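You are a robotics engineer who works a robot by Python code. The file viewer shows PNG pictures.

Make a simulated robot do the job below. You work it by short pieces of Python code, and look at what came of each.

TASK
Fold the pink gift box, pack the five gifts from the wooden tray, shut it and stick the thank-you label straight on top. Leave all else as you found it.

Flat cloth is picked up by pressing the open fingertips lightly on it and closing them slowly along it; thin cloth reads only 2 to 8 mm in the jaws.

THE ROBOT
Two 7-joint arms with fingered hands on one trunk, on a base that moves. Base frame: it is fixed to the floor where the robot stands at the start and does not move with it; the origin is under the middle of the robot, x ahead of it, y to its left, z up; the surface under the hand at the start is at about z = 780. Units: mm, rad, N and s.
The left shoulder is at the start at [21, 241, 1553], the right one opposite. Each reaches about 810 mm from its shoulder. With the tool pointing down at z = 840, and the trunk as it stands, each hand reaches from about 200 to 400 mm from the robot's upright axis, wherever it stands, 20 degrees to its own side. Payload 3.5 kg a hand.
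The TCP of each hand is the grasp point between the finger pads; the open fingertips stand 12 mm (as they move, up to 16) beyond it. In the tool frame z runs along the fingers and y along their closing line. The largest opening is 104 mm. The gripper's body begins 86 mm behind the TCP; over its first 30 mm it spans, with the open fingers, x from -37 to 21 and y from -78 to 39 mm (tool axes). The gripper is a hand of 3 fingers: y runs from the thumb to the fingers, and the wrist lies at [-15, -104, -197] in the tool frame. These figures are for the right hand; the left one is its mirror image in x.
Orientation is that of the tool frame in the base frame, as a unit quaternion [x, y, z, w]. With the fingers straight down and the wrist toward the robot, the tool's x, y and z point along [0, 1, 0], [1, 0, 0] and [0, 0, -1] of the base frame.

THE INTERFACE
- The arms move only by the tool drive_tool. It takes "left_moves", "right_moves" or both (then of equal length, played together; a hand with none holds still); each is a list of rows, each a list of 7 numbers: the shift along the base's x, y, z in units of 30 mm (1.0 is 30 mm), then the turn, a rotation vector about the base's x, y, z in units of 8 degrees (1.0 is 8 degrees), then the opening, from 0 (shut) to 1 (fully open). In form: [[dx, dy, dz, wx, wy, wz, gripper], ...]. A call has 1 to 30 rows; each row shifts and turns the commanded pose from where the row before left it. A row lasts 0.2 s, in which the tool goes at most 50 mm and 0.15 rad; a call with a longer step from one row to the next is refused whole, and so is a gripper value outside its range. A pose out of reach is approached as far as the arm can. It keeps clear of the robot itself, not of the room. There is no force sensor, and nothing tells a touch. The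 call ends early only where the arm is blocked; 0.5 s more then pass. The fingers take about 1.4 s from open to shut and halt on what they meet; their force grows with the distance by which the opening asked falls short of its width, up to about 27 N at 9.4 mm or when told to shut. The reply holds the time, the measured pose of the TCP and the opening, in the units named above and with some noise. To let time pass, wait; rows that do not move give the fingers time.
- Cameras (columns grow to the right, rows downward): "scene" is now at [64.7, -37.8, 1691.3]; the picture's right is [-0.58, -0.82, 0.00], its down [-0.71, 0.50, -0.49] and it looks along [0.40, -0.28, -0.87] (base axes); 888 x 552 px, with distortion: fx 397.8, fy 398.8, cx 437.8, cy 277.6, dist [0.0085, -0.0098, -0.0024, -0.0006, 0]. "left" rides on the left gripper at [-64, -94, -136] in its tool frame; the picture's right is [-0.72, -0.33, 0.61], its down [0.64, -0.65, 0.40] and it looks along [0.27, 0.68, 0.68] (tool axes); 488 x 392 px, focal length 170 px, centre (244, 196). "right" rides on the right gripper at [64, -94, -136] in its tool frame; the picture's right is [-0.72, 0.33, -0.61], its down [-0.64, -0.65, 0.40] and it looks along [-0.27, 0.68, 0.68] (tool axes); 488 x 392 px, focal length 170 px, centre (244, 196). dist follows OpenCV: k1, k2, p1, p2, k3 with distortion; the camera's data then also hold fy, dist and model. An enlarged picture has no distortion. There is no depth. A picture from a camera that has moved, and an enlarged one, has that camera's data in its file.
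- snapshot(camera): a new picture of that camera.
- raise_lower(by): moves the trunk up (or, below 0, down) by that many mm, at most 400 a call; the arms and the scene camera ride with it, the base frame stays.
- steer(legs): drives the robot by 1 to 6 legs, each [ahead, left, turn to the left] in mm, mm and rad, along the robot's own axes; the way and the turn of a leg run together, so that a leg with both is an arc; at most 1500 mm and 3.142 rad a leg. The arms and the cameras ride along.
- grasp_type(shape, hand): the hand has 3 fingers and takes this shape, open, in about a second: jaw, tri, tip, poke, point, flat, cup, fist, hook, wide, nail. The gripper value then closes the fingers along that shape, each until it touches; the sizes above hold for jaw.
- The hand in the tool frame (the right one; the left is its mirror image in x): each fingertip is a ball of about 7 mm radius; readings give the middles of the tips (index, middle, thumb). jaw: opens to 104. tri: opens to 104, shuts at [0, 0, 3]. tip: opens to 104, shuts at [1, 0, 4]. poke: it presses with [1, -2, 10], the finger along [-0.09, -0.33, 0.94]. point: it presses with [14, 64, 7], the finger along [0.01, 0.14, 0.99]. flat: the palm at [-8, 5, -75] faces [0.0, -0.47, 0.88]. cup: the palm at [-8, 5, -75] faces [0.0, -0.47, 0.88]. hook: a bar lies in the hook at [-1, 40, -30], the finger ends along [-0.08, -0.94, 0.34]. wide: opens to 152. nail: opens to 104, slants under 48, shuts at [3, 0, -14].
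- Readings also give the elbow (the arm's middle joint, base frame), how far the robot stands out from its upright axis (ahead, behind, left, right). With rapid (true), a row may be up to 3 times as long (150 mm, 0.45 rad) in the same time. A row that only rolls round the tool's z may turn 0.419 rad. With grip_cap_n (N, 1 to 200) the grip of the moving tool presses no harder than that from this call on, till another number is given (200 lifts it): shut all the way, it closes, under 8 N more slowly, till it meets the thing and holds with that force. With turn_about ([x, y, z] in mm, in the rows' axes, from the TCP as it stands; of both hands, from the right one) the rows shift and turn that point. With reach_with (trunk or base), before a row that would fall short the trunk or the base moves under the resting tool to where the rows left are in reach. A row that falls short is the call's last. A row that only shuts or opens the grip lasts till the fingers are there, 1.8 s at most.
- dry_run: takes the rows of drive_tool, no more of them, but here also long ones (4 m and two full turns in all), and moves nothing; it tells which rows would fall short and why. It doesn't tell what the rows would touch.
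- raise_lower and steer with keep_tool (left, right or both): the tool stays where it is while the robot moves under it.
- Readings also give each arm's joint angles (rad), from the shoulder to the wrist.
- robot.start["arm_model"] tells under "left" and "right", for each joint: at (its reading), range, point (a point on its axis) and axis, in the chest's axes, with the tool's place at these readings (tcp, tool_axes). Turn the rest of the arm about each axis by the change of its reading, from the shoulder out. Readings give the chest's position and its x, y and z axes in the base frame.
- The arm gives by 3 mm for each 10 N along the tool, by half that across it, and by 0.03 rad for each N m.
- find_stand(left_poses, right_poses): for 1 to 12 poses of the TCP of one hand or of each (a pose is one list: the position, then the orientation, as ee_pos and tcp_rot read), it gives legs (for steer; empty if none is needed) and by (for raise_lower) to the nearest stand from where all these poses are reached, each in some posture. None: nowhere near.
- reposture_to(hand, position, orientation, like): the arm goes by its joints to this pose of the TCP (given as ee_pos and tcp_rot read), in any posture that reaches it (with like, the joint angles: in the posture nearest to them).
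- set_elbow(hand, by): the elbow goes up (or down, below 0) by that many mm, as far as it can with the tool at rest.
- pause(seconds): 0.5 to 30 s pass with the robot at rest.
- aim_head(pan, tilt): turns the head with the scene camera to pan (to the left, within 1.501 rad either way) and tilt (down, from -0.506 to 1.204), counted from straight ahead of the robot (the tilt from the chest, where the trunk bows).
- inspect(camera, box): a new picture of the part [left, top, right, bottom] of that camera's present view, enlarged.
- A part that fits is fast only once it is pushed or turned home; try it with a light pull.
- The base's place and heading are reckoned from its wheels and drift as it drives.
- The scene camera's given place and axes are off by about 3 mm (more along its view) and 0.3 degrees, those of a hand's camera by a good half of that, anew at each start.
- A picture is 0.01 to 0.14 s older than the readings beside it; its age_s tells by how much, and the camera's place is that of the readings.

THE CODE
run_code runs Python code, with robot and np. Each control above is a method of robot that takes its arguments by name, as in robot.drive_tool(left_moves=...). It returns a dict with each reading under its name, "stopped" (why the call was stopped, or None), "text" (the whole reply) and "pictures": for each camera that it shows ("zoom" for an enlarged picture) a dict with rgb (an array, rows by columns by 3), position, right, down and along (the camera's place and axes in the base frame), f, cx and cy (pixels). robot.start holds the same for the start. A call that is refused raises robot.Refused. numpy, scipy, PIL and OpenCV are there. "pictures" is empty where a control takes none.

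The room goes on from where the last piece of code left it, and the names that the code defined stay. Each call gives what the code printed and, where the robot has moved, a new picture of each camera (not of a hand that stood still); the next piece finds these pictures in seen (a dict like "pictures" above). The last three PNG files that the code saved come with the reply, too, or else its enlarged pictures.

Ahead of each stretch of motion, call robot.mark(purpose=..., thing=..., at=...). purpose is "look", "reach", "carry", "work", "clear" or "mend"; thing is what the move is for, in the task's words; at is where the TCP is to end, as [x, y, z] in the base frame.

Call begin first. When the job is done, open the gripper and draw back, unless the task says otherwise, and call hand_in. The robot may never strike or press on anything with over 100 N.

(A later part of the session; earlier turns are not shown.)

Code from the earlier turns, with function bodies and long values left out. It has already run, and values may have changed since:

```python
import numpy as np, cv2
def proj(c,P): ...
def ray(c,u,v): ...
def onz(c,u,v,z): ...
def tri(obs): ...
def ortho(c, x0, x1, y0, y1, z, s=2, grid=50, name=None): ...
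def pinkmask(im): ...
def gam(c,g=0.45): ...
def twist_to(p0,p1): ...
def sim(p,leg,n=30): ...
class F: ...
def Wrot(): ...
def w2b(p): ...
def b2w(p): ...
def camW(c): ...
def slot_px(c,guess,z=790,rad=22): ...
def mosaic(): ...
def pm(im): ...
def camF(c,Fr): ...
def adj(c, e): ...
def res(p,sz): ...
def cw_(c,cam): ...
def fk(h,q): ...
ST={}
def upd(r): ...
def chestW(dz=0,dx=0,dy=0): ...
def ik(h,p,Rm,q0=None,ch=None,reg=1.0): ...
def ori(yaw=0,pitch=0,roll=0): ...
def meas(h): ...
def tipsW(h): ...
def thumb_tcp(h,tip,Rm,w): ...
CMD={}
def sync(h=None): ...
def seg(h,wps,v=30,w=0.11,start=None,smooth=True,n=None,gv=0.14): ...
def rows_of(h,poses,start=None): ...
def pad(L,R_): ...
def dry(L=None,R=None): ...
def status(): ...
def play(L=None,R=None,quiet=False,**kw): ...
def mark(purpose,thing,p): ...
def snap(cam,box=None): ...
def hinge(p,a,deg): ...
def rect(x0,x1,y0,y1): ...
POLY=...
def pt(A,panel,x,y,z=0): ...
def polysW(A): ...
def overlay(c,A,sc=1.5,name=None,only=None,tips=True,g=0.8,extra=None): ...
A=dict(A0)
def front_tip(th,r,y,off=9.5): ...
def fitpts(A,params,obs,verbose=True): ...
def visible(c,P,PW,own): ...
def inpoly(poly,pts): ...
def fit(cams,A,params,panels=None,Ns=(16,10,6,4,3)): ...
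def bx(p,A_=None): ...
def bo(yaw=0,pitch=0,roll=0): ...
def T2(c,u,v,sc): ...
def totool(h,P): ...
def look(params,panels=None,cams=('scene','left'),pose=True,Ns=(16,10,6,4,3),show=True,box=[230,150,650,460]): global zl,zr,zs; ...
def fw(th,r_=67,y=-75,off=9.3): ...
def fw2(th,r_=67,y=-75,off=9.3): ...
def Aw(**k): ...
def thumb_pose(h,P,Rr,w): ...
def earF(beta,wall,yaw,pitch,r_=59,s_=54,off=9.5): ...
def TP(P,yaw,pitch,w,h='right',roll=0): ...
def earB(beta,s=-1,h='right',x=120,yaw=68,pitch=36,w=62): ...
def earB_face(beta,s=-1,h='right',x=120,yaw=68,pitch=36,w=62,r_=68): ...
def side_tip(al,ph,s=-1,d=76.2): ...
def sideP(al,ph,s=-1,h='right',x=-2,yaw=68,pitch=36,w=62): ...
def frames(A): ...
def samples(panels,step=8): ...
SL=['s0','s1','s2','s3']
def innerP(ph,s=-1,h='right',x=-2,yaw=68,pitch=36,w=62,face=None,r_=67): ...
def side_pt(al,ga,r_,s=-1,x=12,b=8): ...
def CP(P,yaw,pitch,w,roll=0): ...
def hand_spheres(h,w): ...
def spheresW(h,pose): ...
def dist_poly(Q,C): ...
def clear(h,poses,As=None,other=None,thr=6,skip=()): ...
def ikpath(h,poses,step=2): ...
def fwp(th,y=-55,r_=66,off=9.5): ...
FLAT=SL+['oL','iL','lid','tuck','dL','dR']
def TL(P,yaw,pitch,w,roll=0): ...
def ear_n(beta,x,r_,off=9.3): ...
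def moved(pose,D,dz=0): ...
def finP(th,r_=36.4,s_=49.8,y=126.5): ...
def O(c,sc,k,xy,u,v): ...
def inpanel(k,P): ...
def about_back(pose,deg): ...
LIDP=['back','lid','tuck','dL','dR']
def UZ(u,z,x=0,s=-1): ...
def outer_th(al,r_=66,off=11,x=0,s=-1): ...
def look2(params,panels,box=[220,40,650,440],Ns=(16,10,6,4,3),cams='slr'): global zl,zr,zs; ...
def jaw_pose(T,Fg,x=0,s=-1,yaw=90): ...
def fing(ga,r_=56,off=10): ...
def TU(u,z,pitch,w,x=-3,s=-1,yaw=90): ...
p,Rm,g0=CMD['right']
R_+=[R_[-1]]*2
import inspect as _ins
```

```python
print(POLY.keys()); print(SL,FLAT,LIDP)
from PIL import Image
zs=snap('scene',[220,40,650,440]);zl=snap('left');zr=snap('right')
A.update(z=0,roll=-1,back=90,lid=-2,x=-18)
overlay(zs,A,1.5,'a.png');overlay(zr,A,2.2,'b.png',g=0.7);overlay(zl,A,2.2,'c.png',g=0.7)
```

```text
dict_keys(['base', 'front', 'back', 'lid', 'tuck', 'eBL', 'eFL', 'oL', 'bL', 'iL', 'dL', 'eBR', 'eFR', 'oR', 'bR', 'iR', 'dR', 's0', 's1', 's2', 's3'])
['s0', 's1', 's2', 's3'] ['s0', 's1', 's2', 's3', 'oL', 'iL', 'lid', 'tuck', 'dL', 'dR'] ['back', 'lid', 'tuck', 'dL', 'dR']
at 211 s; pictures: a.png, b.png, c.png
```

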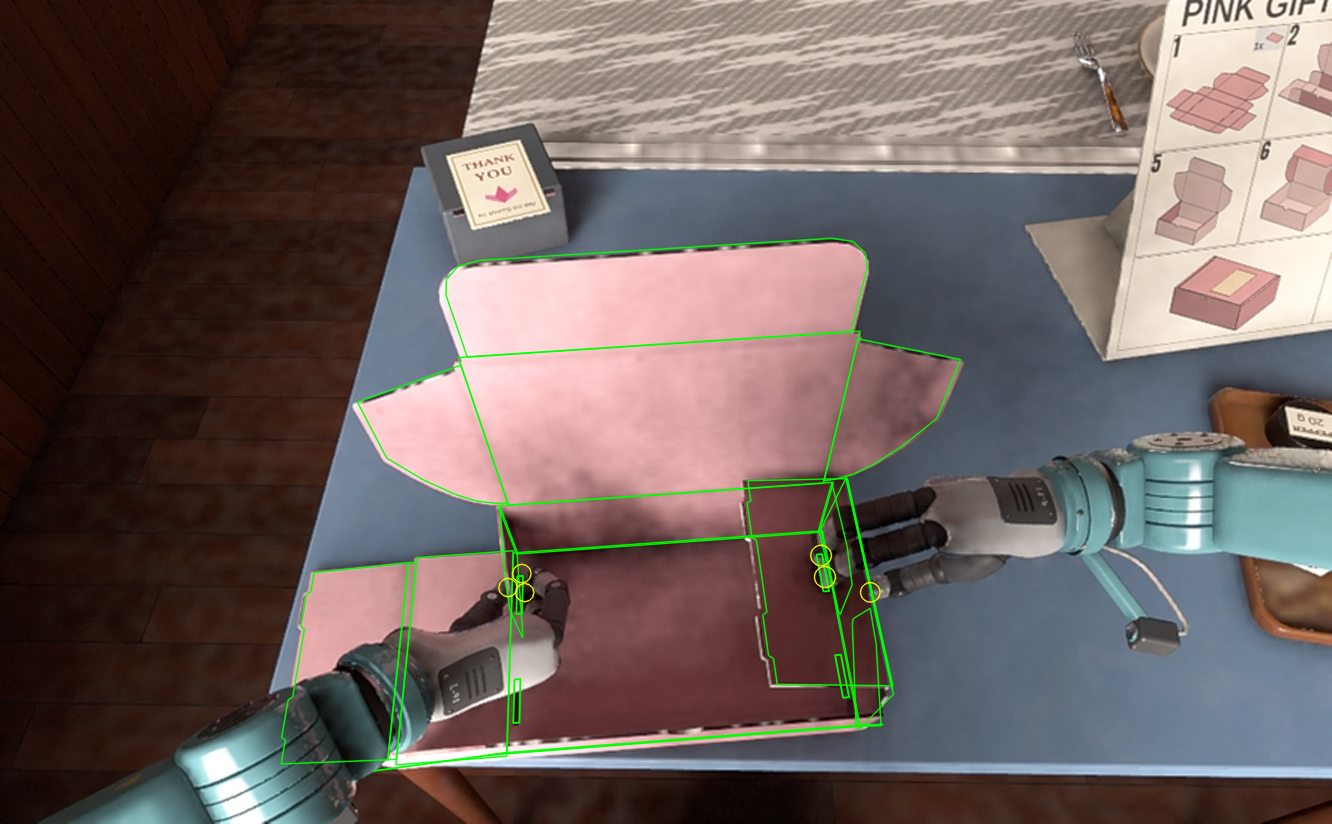

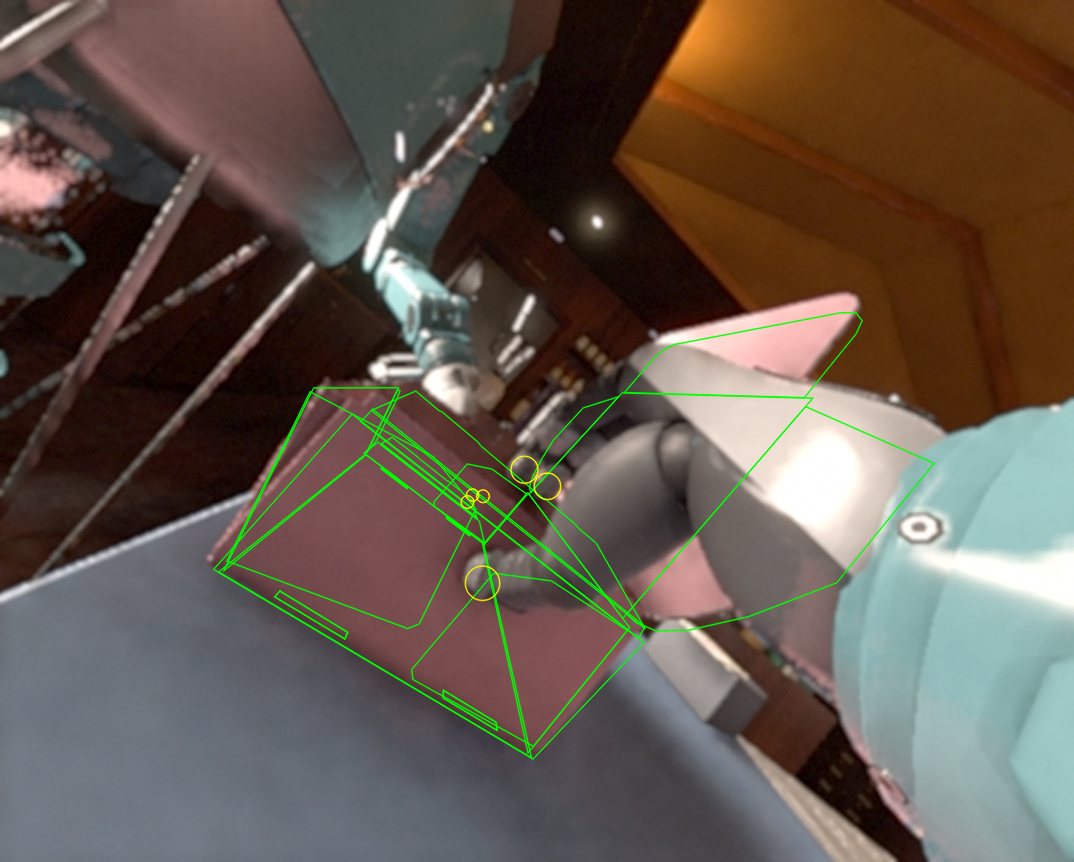

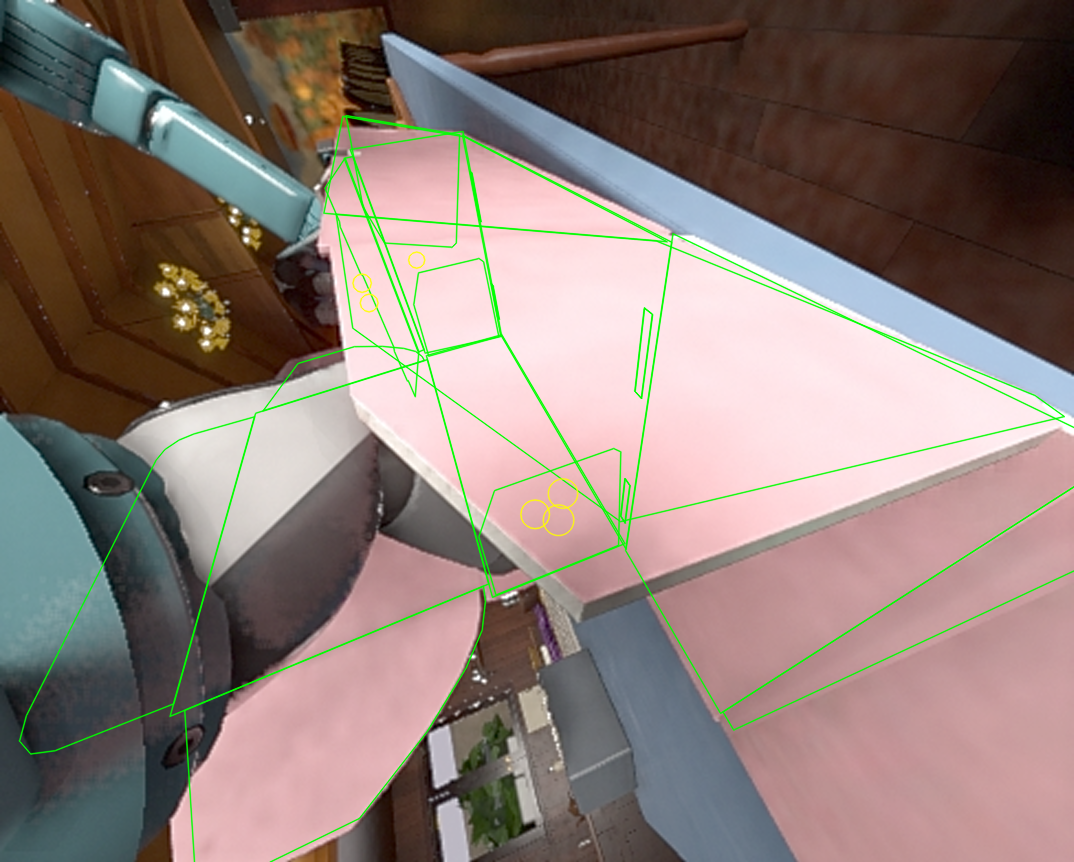

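```python
A.update(front=80)
fit([zs,zl,zr],A,['x','y','yaw','z','roll','pitch','front','back','lid','oR','pR'],['base','front','back','lid','tuck','dL','dR','oL','iL','oR','iR','eFL']+SL,Ns=(12,8,5,4,3))
z2=snap('scene',[420,180,560,410])
overlay(zs,A,1.5,'a.png');overlay(zr,A,2.2,'b.png',g=0.7);overlay(z2,None,1.8,'c.png',g=0.6)
```

```text
{'x': -20.4, 'y': -3.0, 'yaw': 4.1, 'z': 3.6, 'roll': -1.5, 'pitch': -0.8, 'front': 80.4, 'back': 89.8, 'lid': -1.3, 'oR': 86.6, 'pR': 83.6} n [402, 141, 125] rms 0.48
at 211 s; pictures: a.png, b.png, c.png
```

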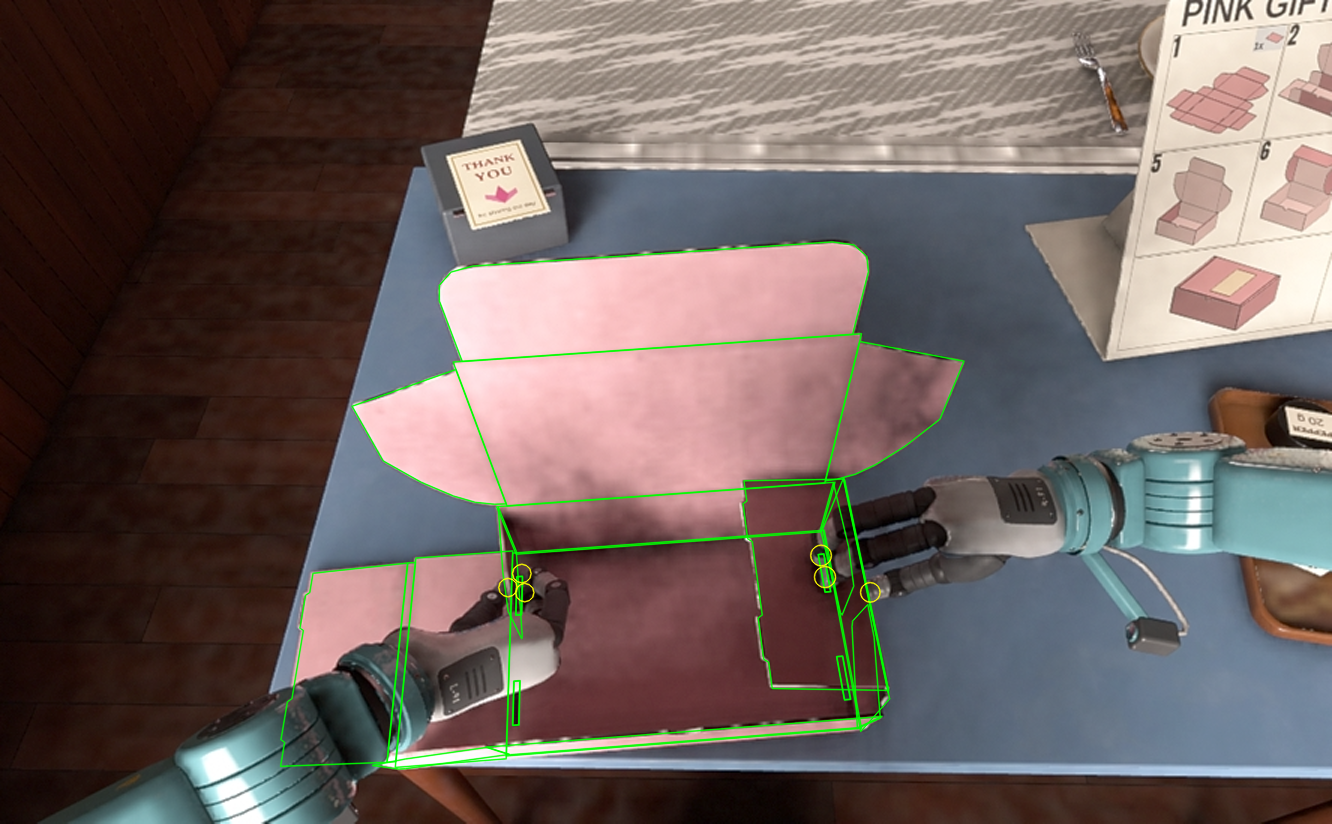

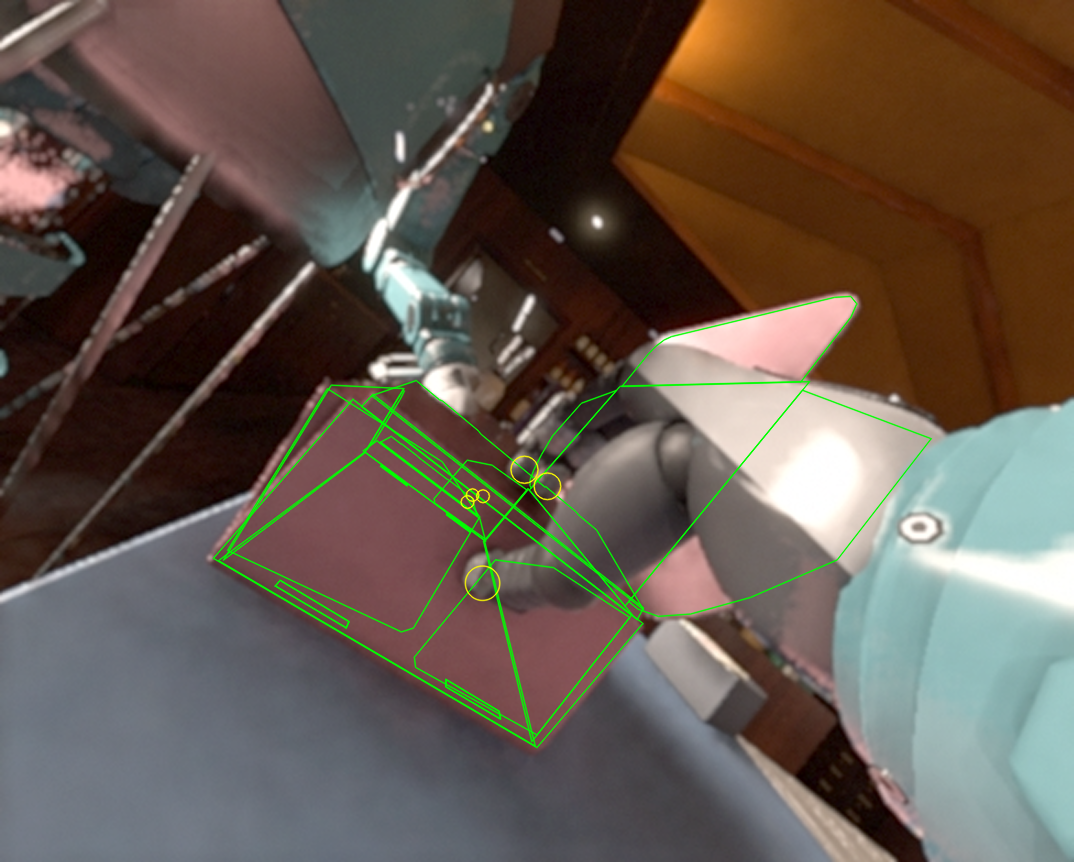

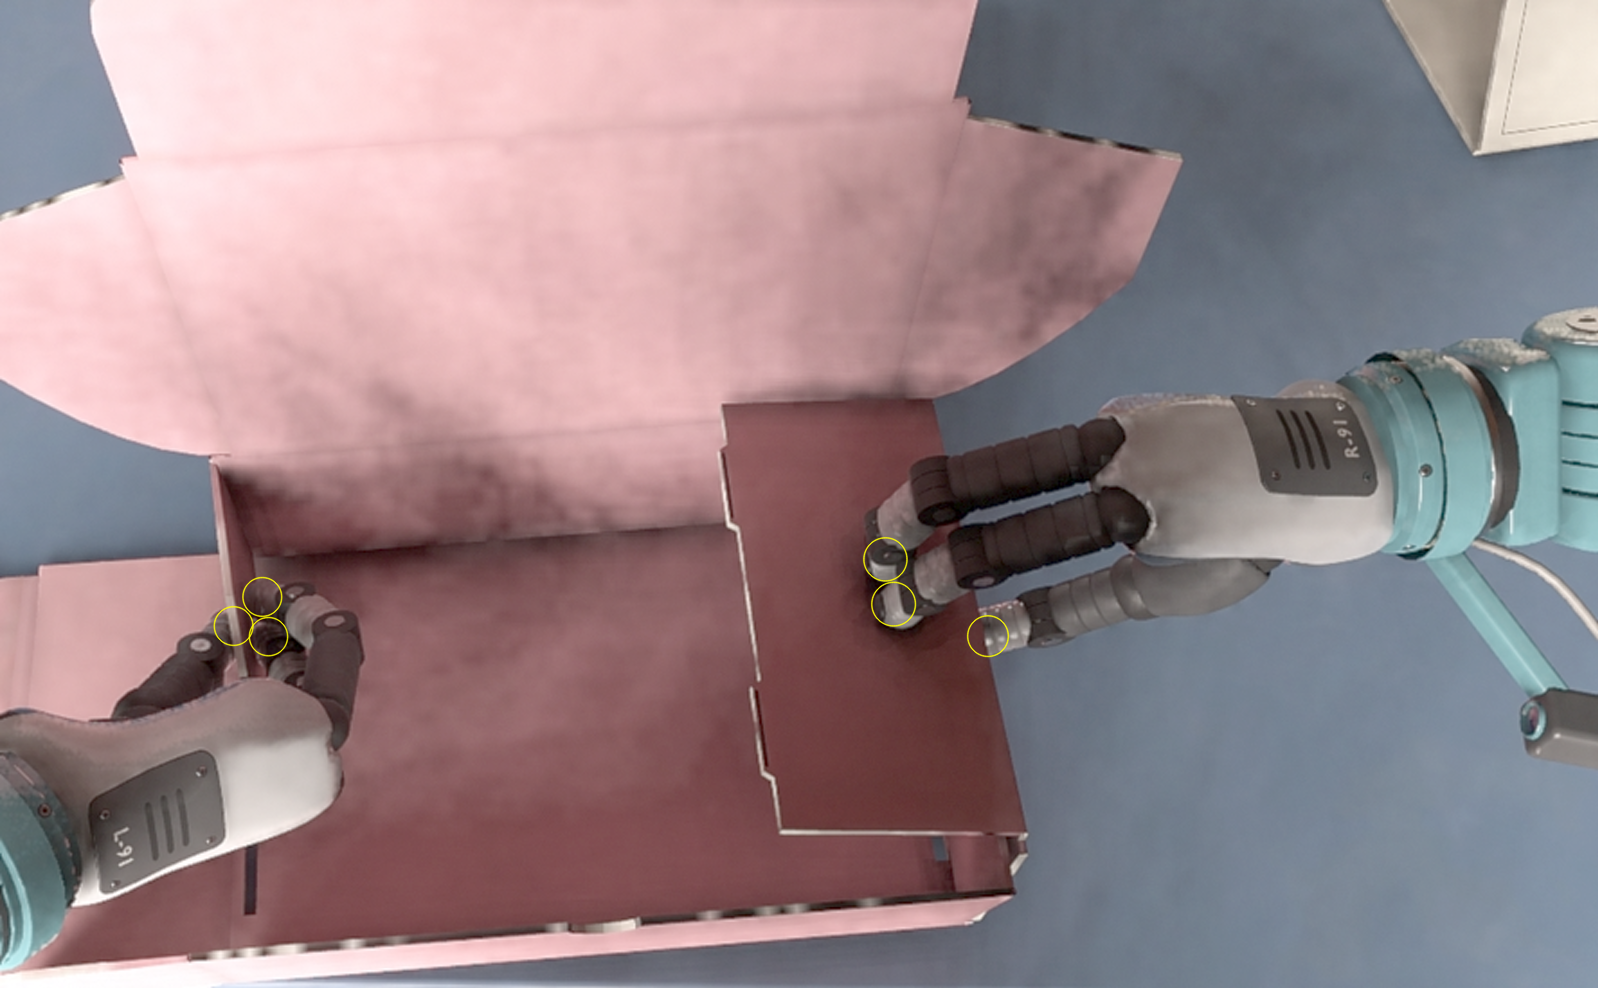

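```python
def uz(h,s=None):
    s=s or (-1 if h=='right' else 1)
    Bi=np.linalg.inv(frames(A)['base']);T=(np.c_[tipsW(h),np.ones(3)]@Bi.T)[:,:3]
    print(h,'tips tool',np.round(ST[h+'_fingertips'],1).tolist(),' box x,u,z',np.c_[T[:,0],s*T[:,1]-128,T[:,2]].round(1).tolist())
uz('right');uz('left')
Bi=np.linalg.inv(frames(A)['base'])
for k,xy in [('oR',None)]:
    pass
for k in ['oR','bR','iR','eFR','eBR']:
    P=(np.c_[polysW(A)[k],np.ones(len(POLY[k]))]@Bi.T)[:,:3]
    print(k,np.c_[P[:,0],-P[:,1]-128,P[:,2]].round(1).tolist())
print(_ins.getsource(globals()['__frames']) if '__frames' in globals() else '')
print(CMD['right'])
print(ST['text'] if 'text' in ST else ST.keys())
```

```text
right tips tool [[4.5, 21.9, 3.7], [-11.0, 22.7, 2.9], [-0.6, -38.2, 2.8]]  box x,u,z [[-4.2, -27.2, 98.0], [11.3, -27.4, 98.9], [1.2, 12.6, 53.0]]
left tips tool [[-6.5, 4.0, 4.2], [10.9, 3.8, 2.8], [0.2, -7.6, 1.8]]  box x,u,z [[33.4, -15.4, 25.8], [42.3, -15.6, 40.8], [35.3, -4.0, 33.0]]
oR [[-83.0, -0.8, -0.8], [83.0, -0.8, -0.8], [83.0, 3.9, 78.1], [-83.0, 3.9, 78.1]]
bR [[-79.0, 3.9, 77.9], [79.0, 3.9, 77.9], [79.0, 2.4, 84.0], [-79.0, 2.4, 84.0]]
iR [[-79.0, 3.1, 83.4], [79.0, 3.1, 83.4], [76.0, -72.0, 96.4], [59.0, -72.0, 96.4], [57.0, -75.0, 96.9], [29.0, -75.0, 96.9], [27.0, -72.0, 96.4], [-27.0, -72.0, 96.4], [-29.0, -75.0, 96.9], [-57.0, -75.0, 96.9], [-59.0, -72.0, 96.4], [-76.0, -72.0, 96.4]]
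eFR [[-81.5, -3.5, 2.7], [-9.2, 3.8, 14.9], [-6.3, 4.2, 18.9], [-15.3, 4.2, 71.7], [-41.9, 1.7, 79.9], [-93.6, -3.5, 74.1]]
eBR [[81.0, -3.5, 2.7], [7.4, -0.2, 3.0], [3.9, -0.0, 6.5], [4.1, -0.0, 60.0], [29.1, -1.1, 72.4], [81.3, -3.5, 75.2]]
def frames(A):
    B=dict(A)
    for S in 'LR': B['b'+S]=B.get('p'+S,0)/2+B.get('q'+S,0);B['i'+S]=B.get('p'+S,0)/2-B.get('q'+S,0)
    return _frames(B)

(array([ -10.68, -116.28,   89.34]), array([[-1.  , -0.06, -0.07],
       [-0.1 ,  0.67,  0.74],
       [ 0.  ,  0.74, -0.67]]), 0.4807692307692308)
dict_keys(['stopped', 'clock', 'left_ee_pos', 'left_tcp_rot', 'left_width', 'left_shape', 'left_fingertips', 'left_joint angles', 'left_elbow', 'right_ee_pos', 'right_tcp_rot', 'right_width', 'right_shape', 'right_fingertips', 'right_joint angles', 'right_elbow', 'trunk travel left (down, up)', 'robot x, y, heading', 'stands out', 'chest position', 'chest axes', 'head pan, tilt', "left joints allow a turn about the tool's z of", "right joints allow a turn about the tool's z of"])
at 211 s; pictures: none, as the robot has not moved
```

```python
wps=[jaw_pose((6,59),(-39,90),0),jaw_pose((5,60),(-44,76),0),jaw_pose((5,59),(-42,65),0)]
for w_ in wps: print(w_[0].round(1),round(w_[2]*104,1))
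Rr=seg('right',wps,v=7,w=0.08);Rr+=[Rr[-1]]*3
clear('right',Rr,skip=('iR','oR','bR'))
mark('work','right side wall of the pink gift box',Rr[-1][0])
play(R=Rr)
uz('right')
A.update(pR=125)
zs=snap('scene',[220,40,650,440]);zl=snap('left');zr=snap('right');z2=snap('scene',[420,180,560,410])
overlay(zs,A,1.5,'a.png');overlay(zr,None,2.2,'b.png',g=0.7);overlay(z2,None,1.8,'c.png',g=0.6)
```

```text
[ -13.4 -113.8   83.2] 40.1
[ -13.6 -110.3   76.9] 37.0
[ -13.6 -110.9   70.9] 32.9
clear right 12 {'eBR': (-3.7, 'thumb', 5), 'eFR': (2.8, 'thumb', 11)}
["right joints allow a turn about the tool's z of: [2.967, -4.538]"]
left at [  3.6 116.7  33.8] err [ 1.6 -2.1  3.3] rot [-0.  -0.4 -0.2] w 0.1 q [ 0.03  0.73 -0.85  2.08 -0.24 -0.45 -0.45]
right at [ -14.8 -114.3   73.4] err [-1.2 -3.4  2.5] rot [ 0.  -0.4 -0.1] w 31.7 q [ 1.76  0.67 -2.45  1.87 -0.34  0.27  1.42]
right tips tool [[6.0, 23.4, 4.3], [-11.0, 22.7, 2.9], [0.0, -23.9, 3.0]]  box x,u,z [[-7.3, -38.6, 66.3], [9.7, -37.7, 67.5], [-1.4, 8.3, 60.4]]
at 214 s; pictures: scene, right, a.png, b.png, c.png
```

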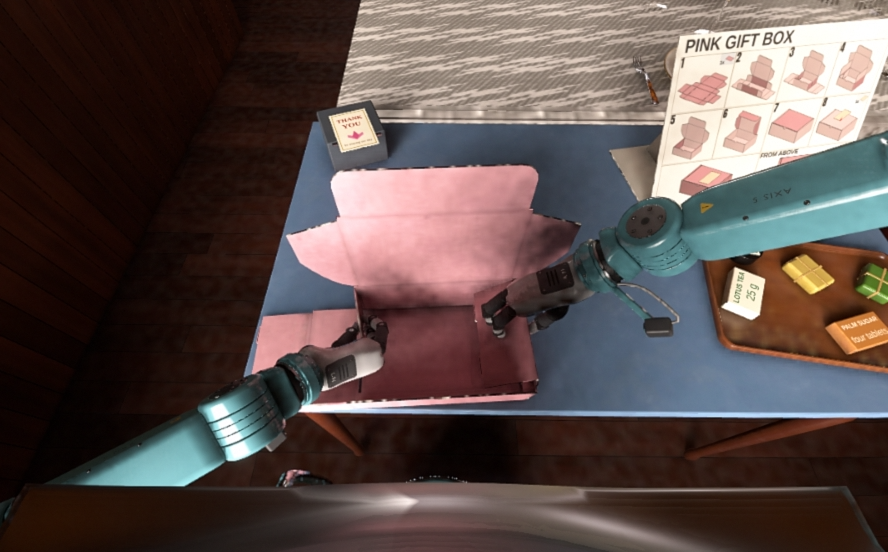

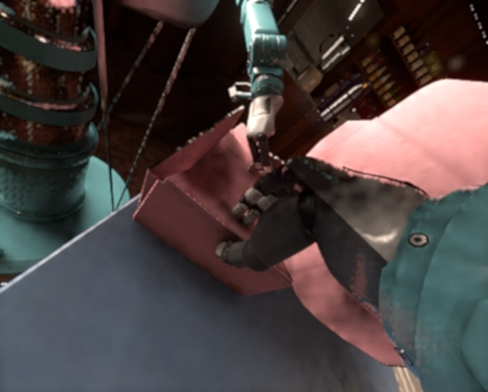

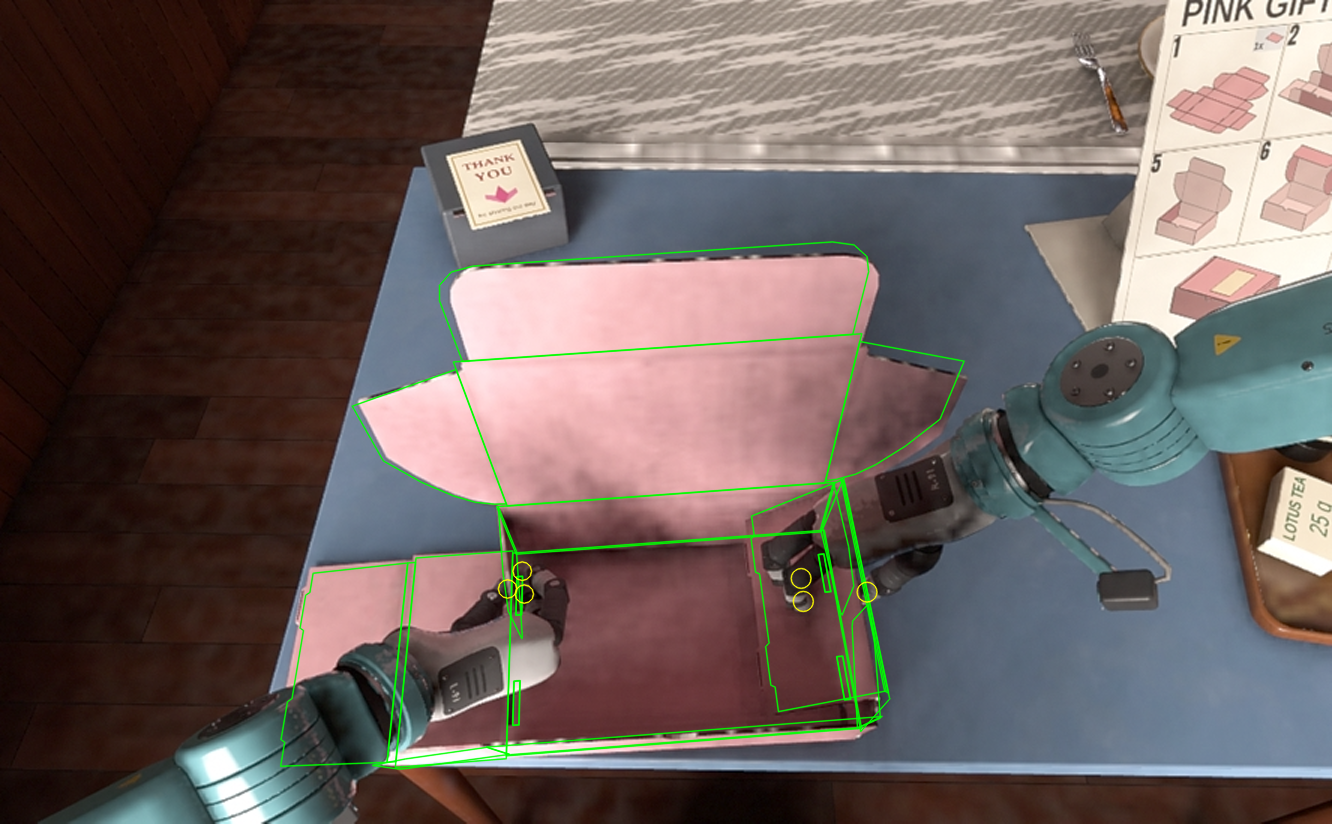

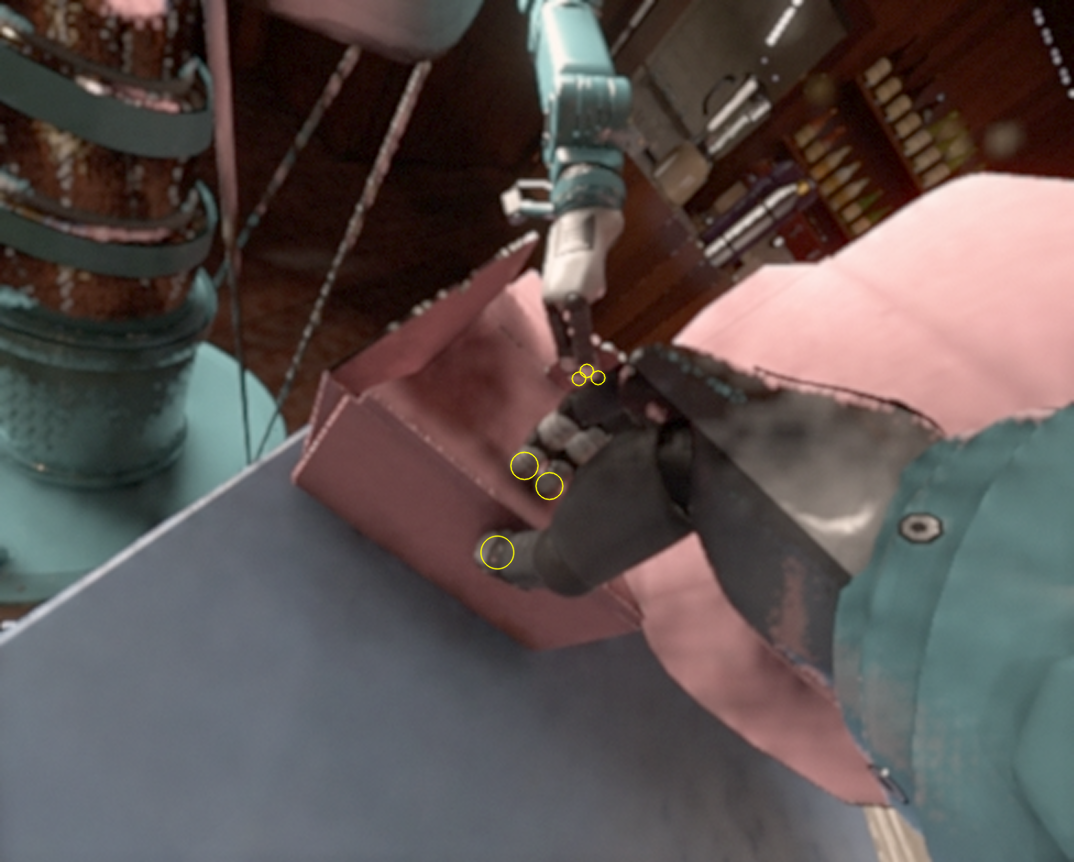

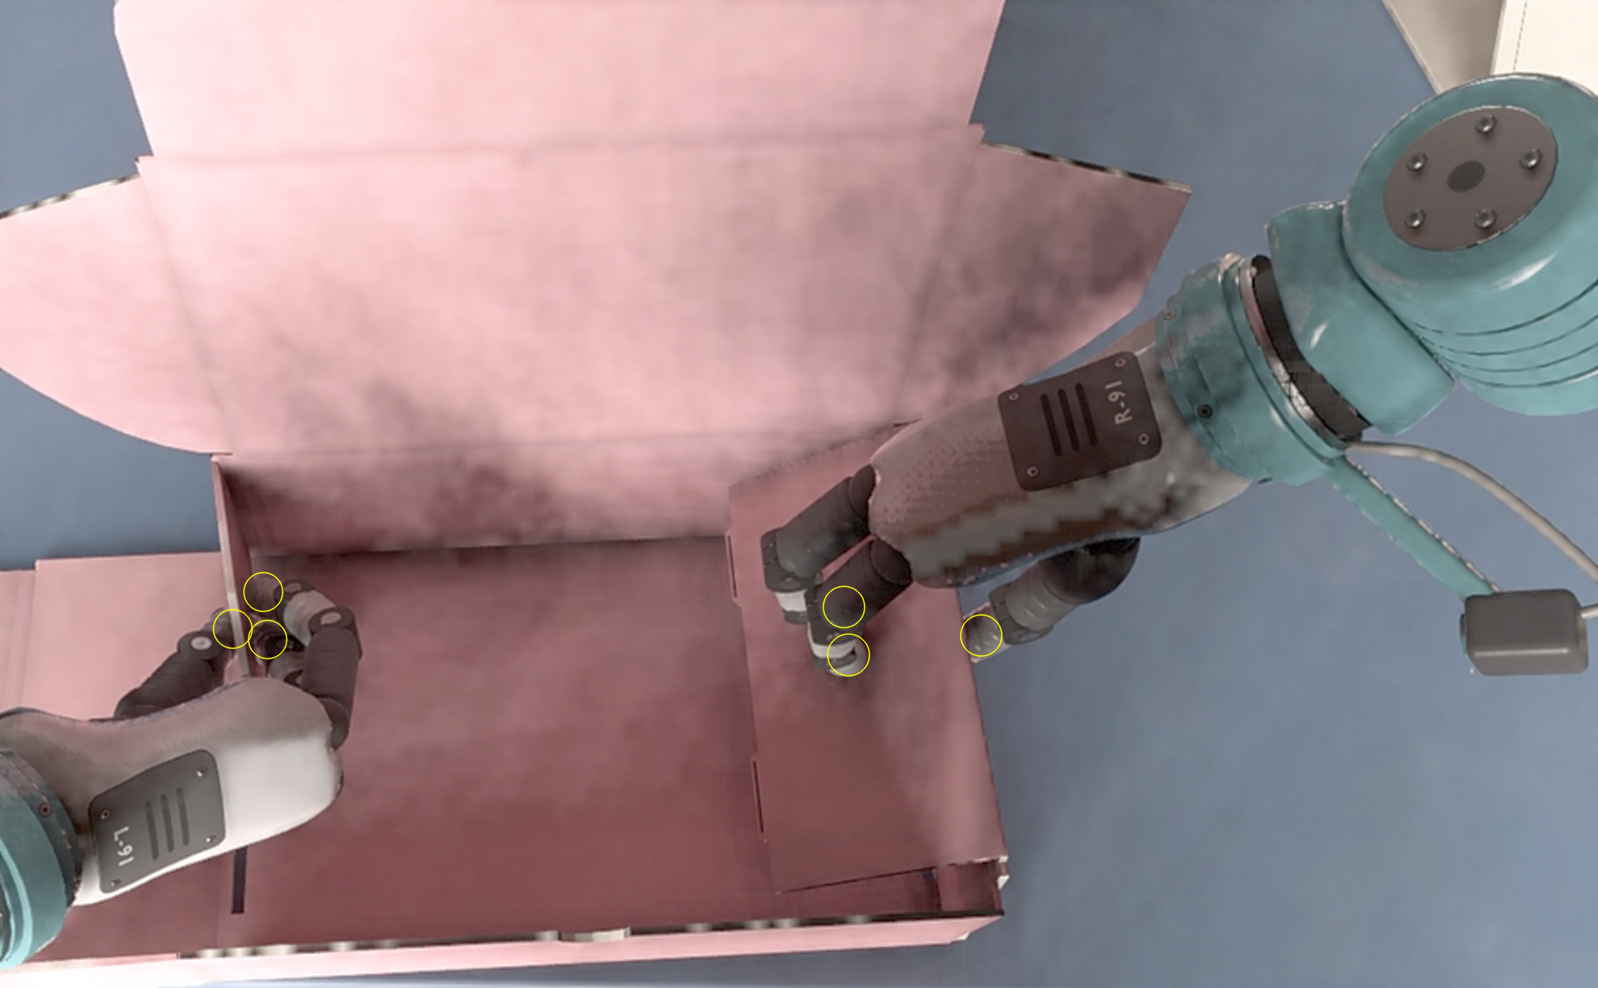

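```python
A.update(z=0,roll=0,pitch=0,yaw=2.8,oR=91,pR=118,qR=-15)
PAN=['base','front','back','lid','tuck','dL','dR','oL','iL','oR','iR','eFL']+SL
fit([zs,zl,zr],A,['x','y','yaw','front','back','lid','oR','pR'],PAN,Ns=(16,12,8,5,4))
fit([zs,zl,zr],A,['x','y','yaw','z','roll','pitch','front','back','lid','oR','pR','qR'],PAN,Ns=(5,4,3))
uz('right')
overlay(z2,A,1.8,'a.png',g=0.6);overlay(zr,A,2.2,'b.png',g=0.7)
z3=snap('right',[110,140,270,300]);overlay(z3,None,2.2,'c.png',g=0.6)
```

```text
{'x': -23.5, 'y': 0.3, 'yaw': 3.1, 'front': 81.6, 'back': 88.6, 'lid': 0.8, 'oR': 87.3, 'pR': 121.2} n [456, 123, 286] rms 0.62
{'x': -23.1, 'y': 0.3, 'yaw': 3.1, 'z': -0.3, 'roll': 0.1, 'pitch': -0.9, 'front': 81.1, 'back': 88.4, 'lid': 0.2, 'oR': 87.9, 'pR': 119.1, 'qR': -32.4} n [427, 116, 266] rms 0.49
right tips tool [[6.0, 23.4, 4.3], [-11.0, 22.7, 2.9], [0.0, -23.9, 3.0]]  box x,u,z [[-3.2, -36.9, 72.6], [13.8, -36.3, 73.7], [3.5, 10.1, 67.9]]
at 214 s; pictures: a.png, b.png, c.png
```

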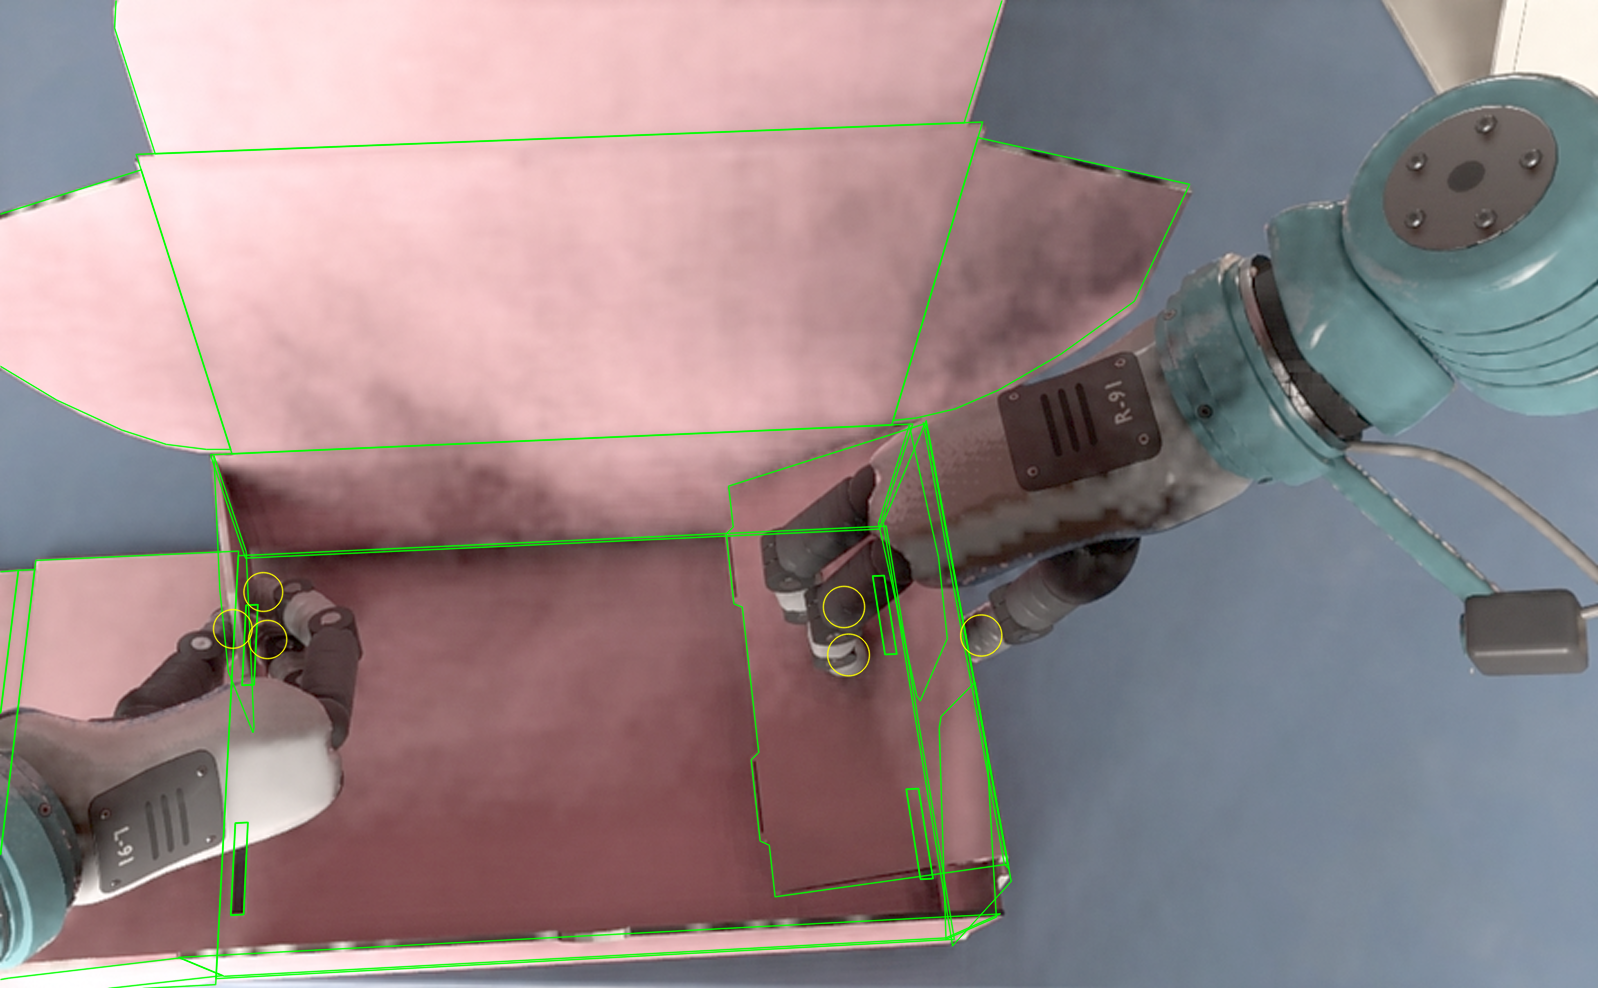

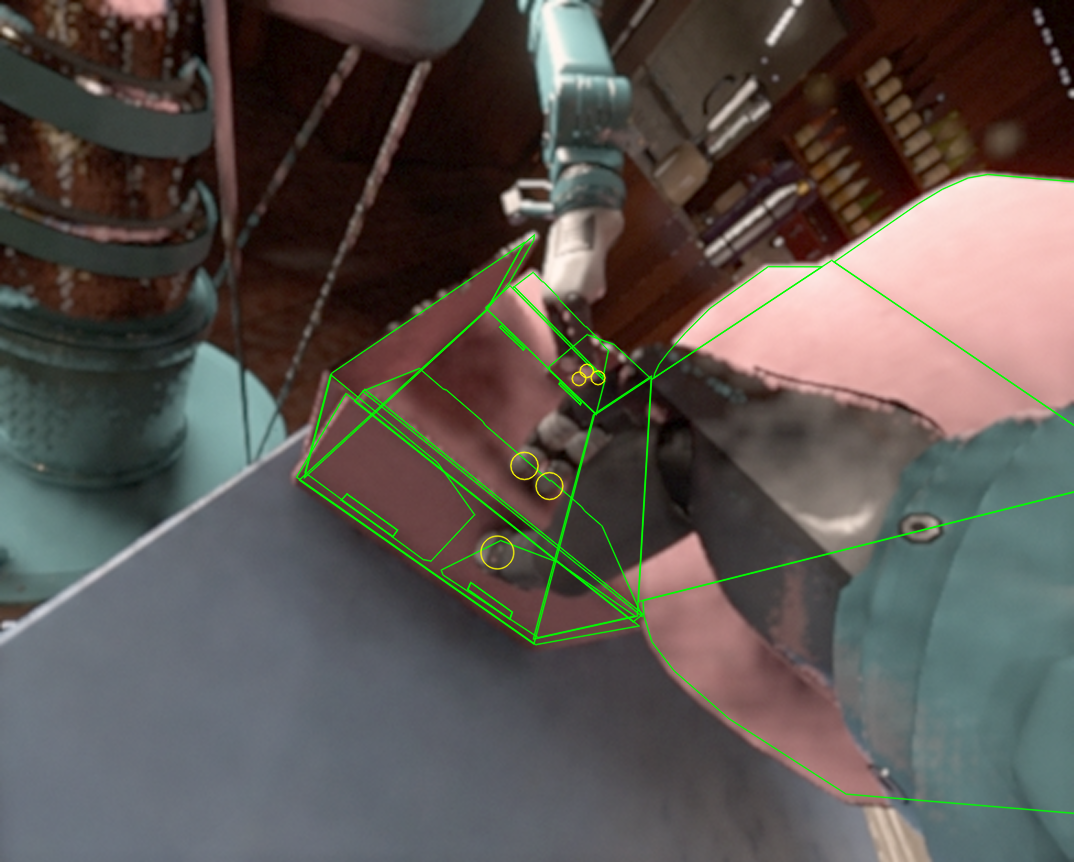

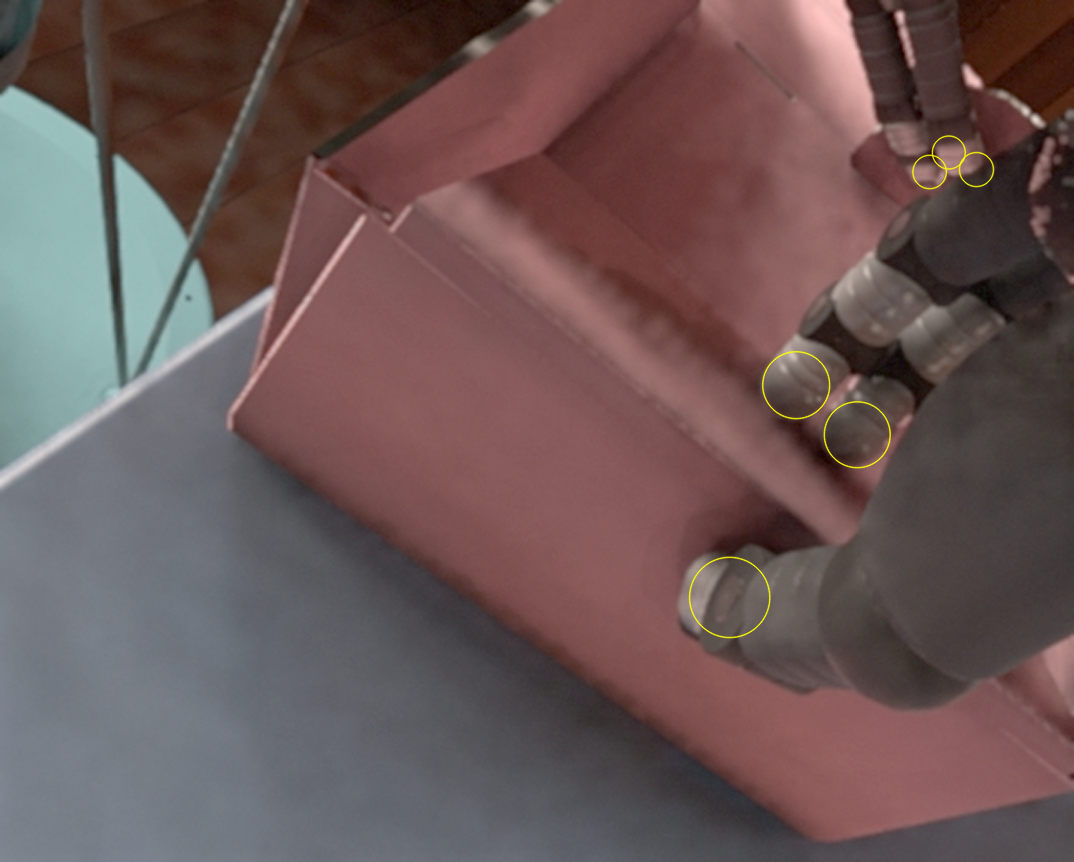

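```python
A.update(z=0,roll=0,pitch=0)
print([j['range'] for j in robot.start['arm_model']['right']['joints']] if 'joints' in robot.start['arm_model']['right'] else robot.start['arm_model']['right'].keys())
wps=[jaw_pose((7,57),(-38,58),3),jaw_pose((7,46),(-32,46),3),jaw_pose((7,38),(-25,37),3)]
for w_ in wps: print(w_[0].round(1),round(w_[2]*104,1))
Rr=seg('right',wps,v=6,w=0.08);Rr+=[Rr[-1]]*3
clear('right',Rr,skip=('iR','oR','bR','eBR','eFR'))
dry(R=Rr)
```

```text
dict_keys(['at', 'range', 'point', 'axis', 'slides', 'tcp', 'tool_axes'])
[ -14.  -111.9   59.5] 30.5
[ -13.8 -114.8   48. ] 24.5
[ -13.6 -118.2   39.5] 17.5
clear right 9 {}
DRY 9 every row is in reach
right fingertips at the last pose, as now bent (base frame): [[651.0, -636.0, 818.0], [654.0, -619.0, 819.0], [698.0, -637.0, 820.0]]
at 214 s; pictures: scene
```

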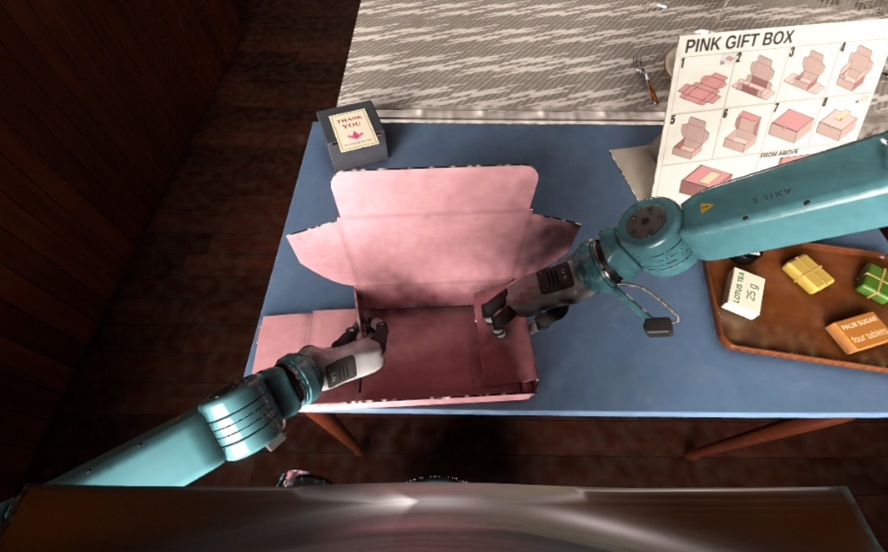

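```python
print(robot.start['arm_model']['right']['range'])
mark('work','right side wall of the pink gift box',Rr[-1][0])
play(R=Rr)
A.update(pR=160,qR=-15)
zs=snap('scene',[220,40,650,440]);zl=snap('left');zr=snap('right');z2=snap('scene',[420,250,560,410])
fit([zs,zl,zr],A,['x','y','yaw','front','back','lid','oR','pR'],PAN,Ns=(12,8,5,4))
uz('right')
z3=snap('right',[130,110,310,290])
overlay(z2,A,1.8,'a.png',g=0.6);overlay(z2,None,1.8,'b.png',g=0.6);overlay(z3,None,2.2,'c.png',g=0.6)
```

```text
[[-1.15192, 2.96706], [-0.40143, 2.56563], [-2.56563, 2.56563], [0.03491, 2.51327], [-2.86234, 2.86234], [-2.00713, 2.00713], [-3.00197, 3.00197]]
["right joints allow a turn about the tool's z of: [0.0, -4.712]"]
left at [  2.3 118.2  35.1] err [ 0.3 -0.7  4.6] rot [-0.1 -0.4 -0.2] w 0.1 q [ 0.03  0.73 -0.85  2.07 -0.24 -0.45 -0.45]
right at [ -12.  -114.8   51.6] err [ 1.6  3.4 12.1] rot [ 1.1 -0.6  0.1] w 35.8 q [ 1.8   0.52 -2.54  1.86 -0.53  0.15  1.7 ]
{'x': -22.2, 'y': -0.1, 'yaw': 3.1, 'front': 80.2, 'back': 90.5, 'lid': -0.6, 'oR': 90.7, 'pR': 151.9} n [430, 119, 287] rms 0.66
right tips tool [[6.1, 24.4, 3.1], [-10.6, 26.1, 3.1], [-0.1, -23.2, 3.0]]  box x,u,z [[-2.2, -37.3, 48.1], [14.5, -39.0, 48.3], [4.1, 10.3, 48.9]]
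at 216 s; pictures: scene, right, a.png, b.png, c.png
```

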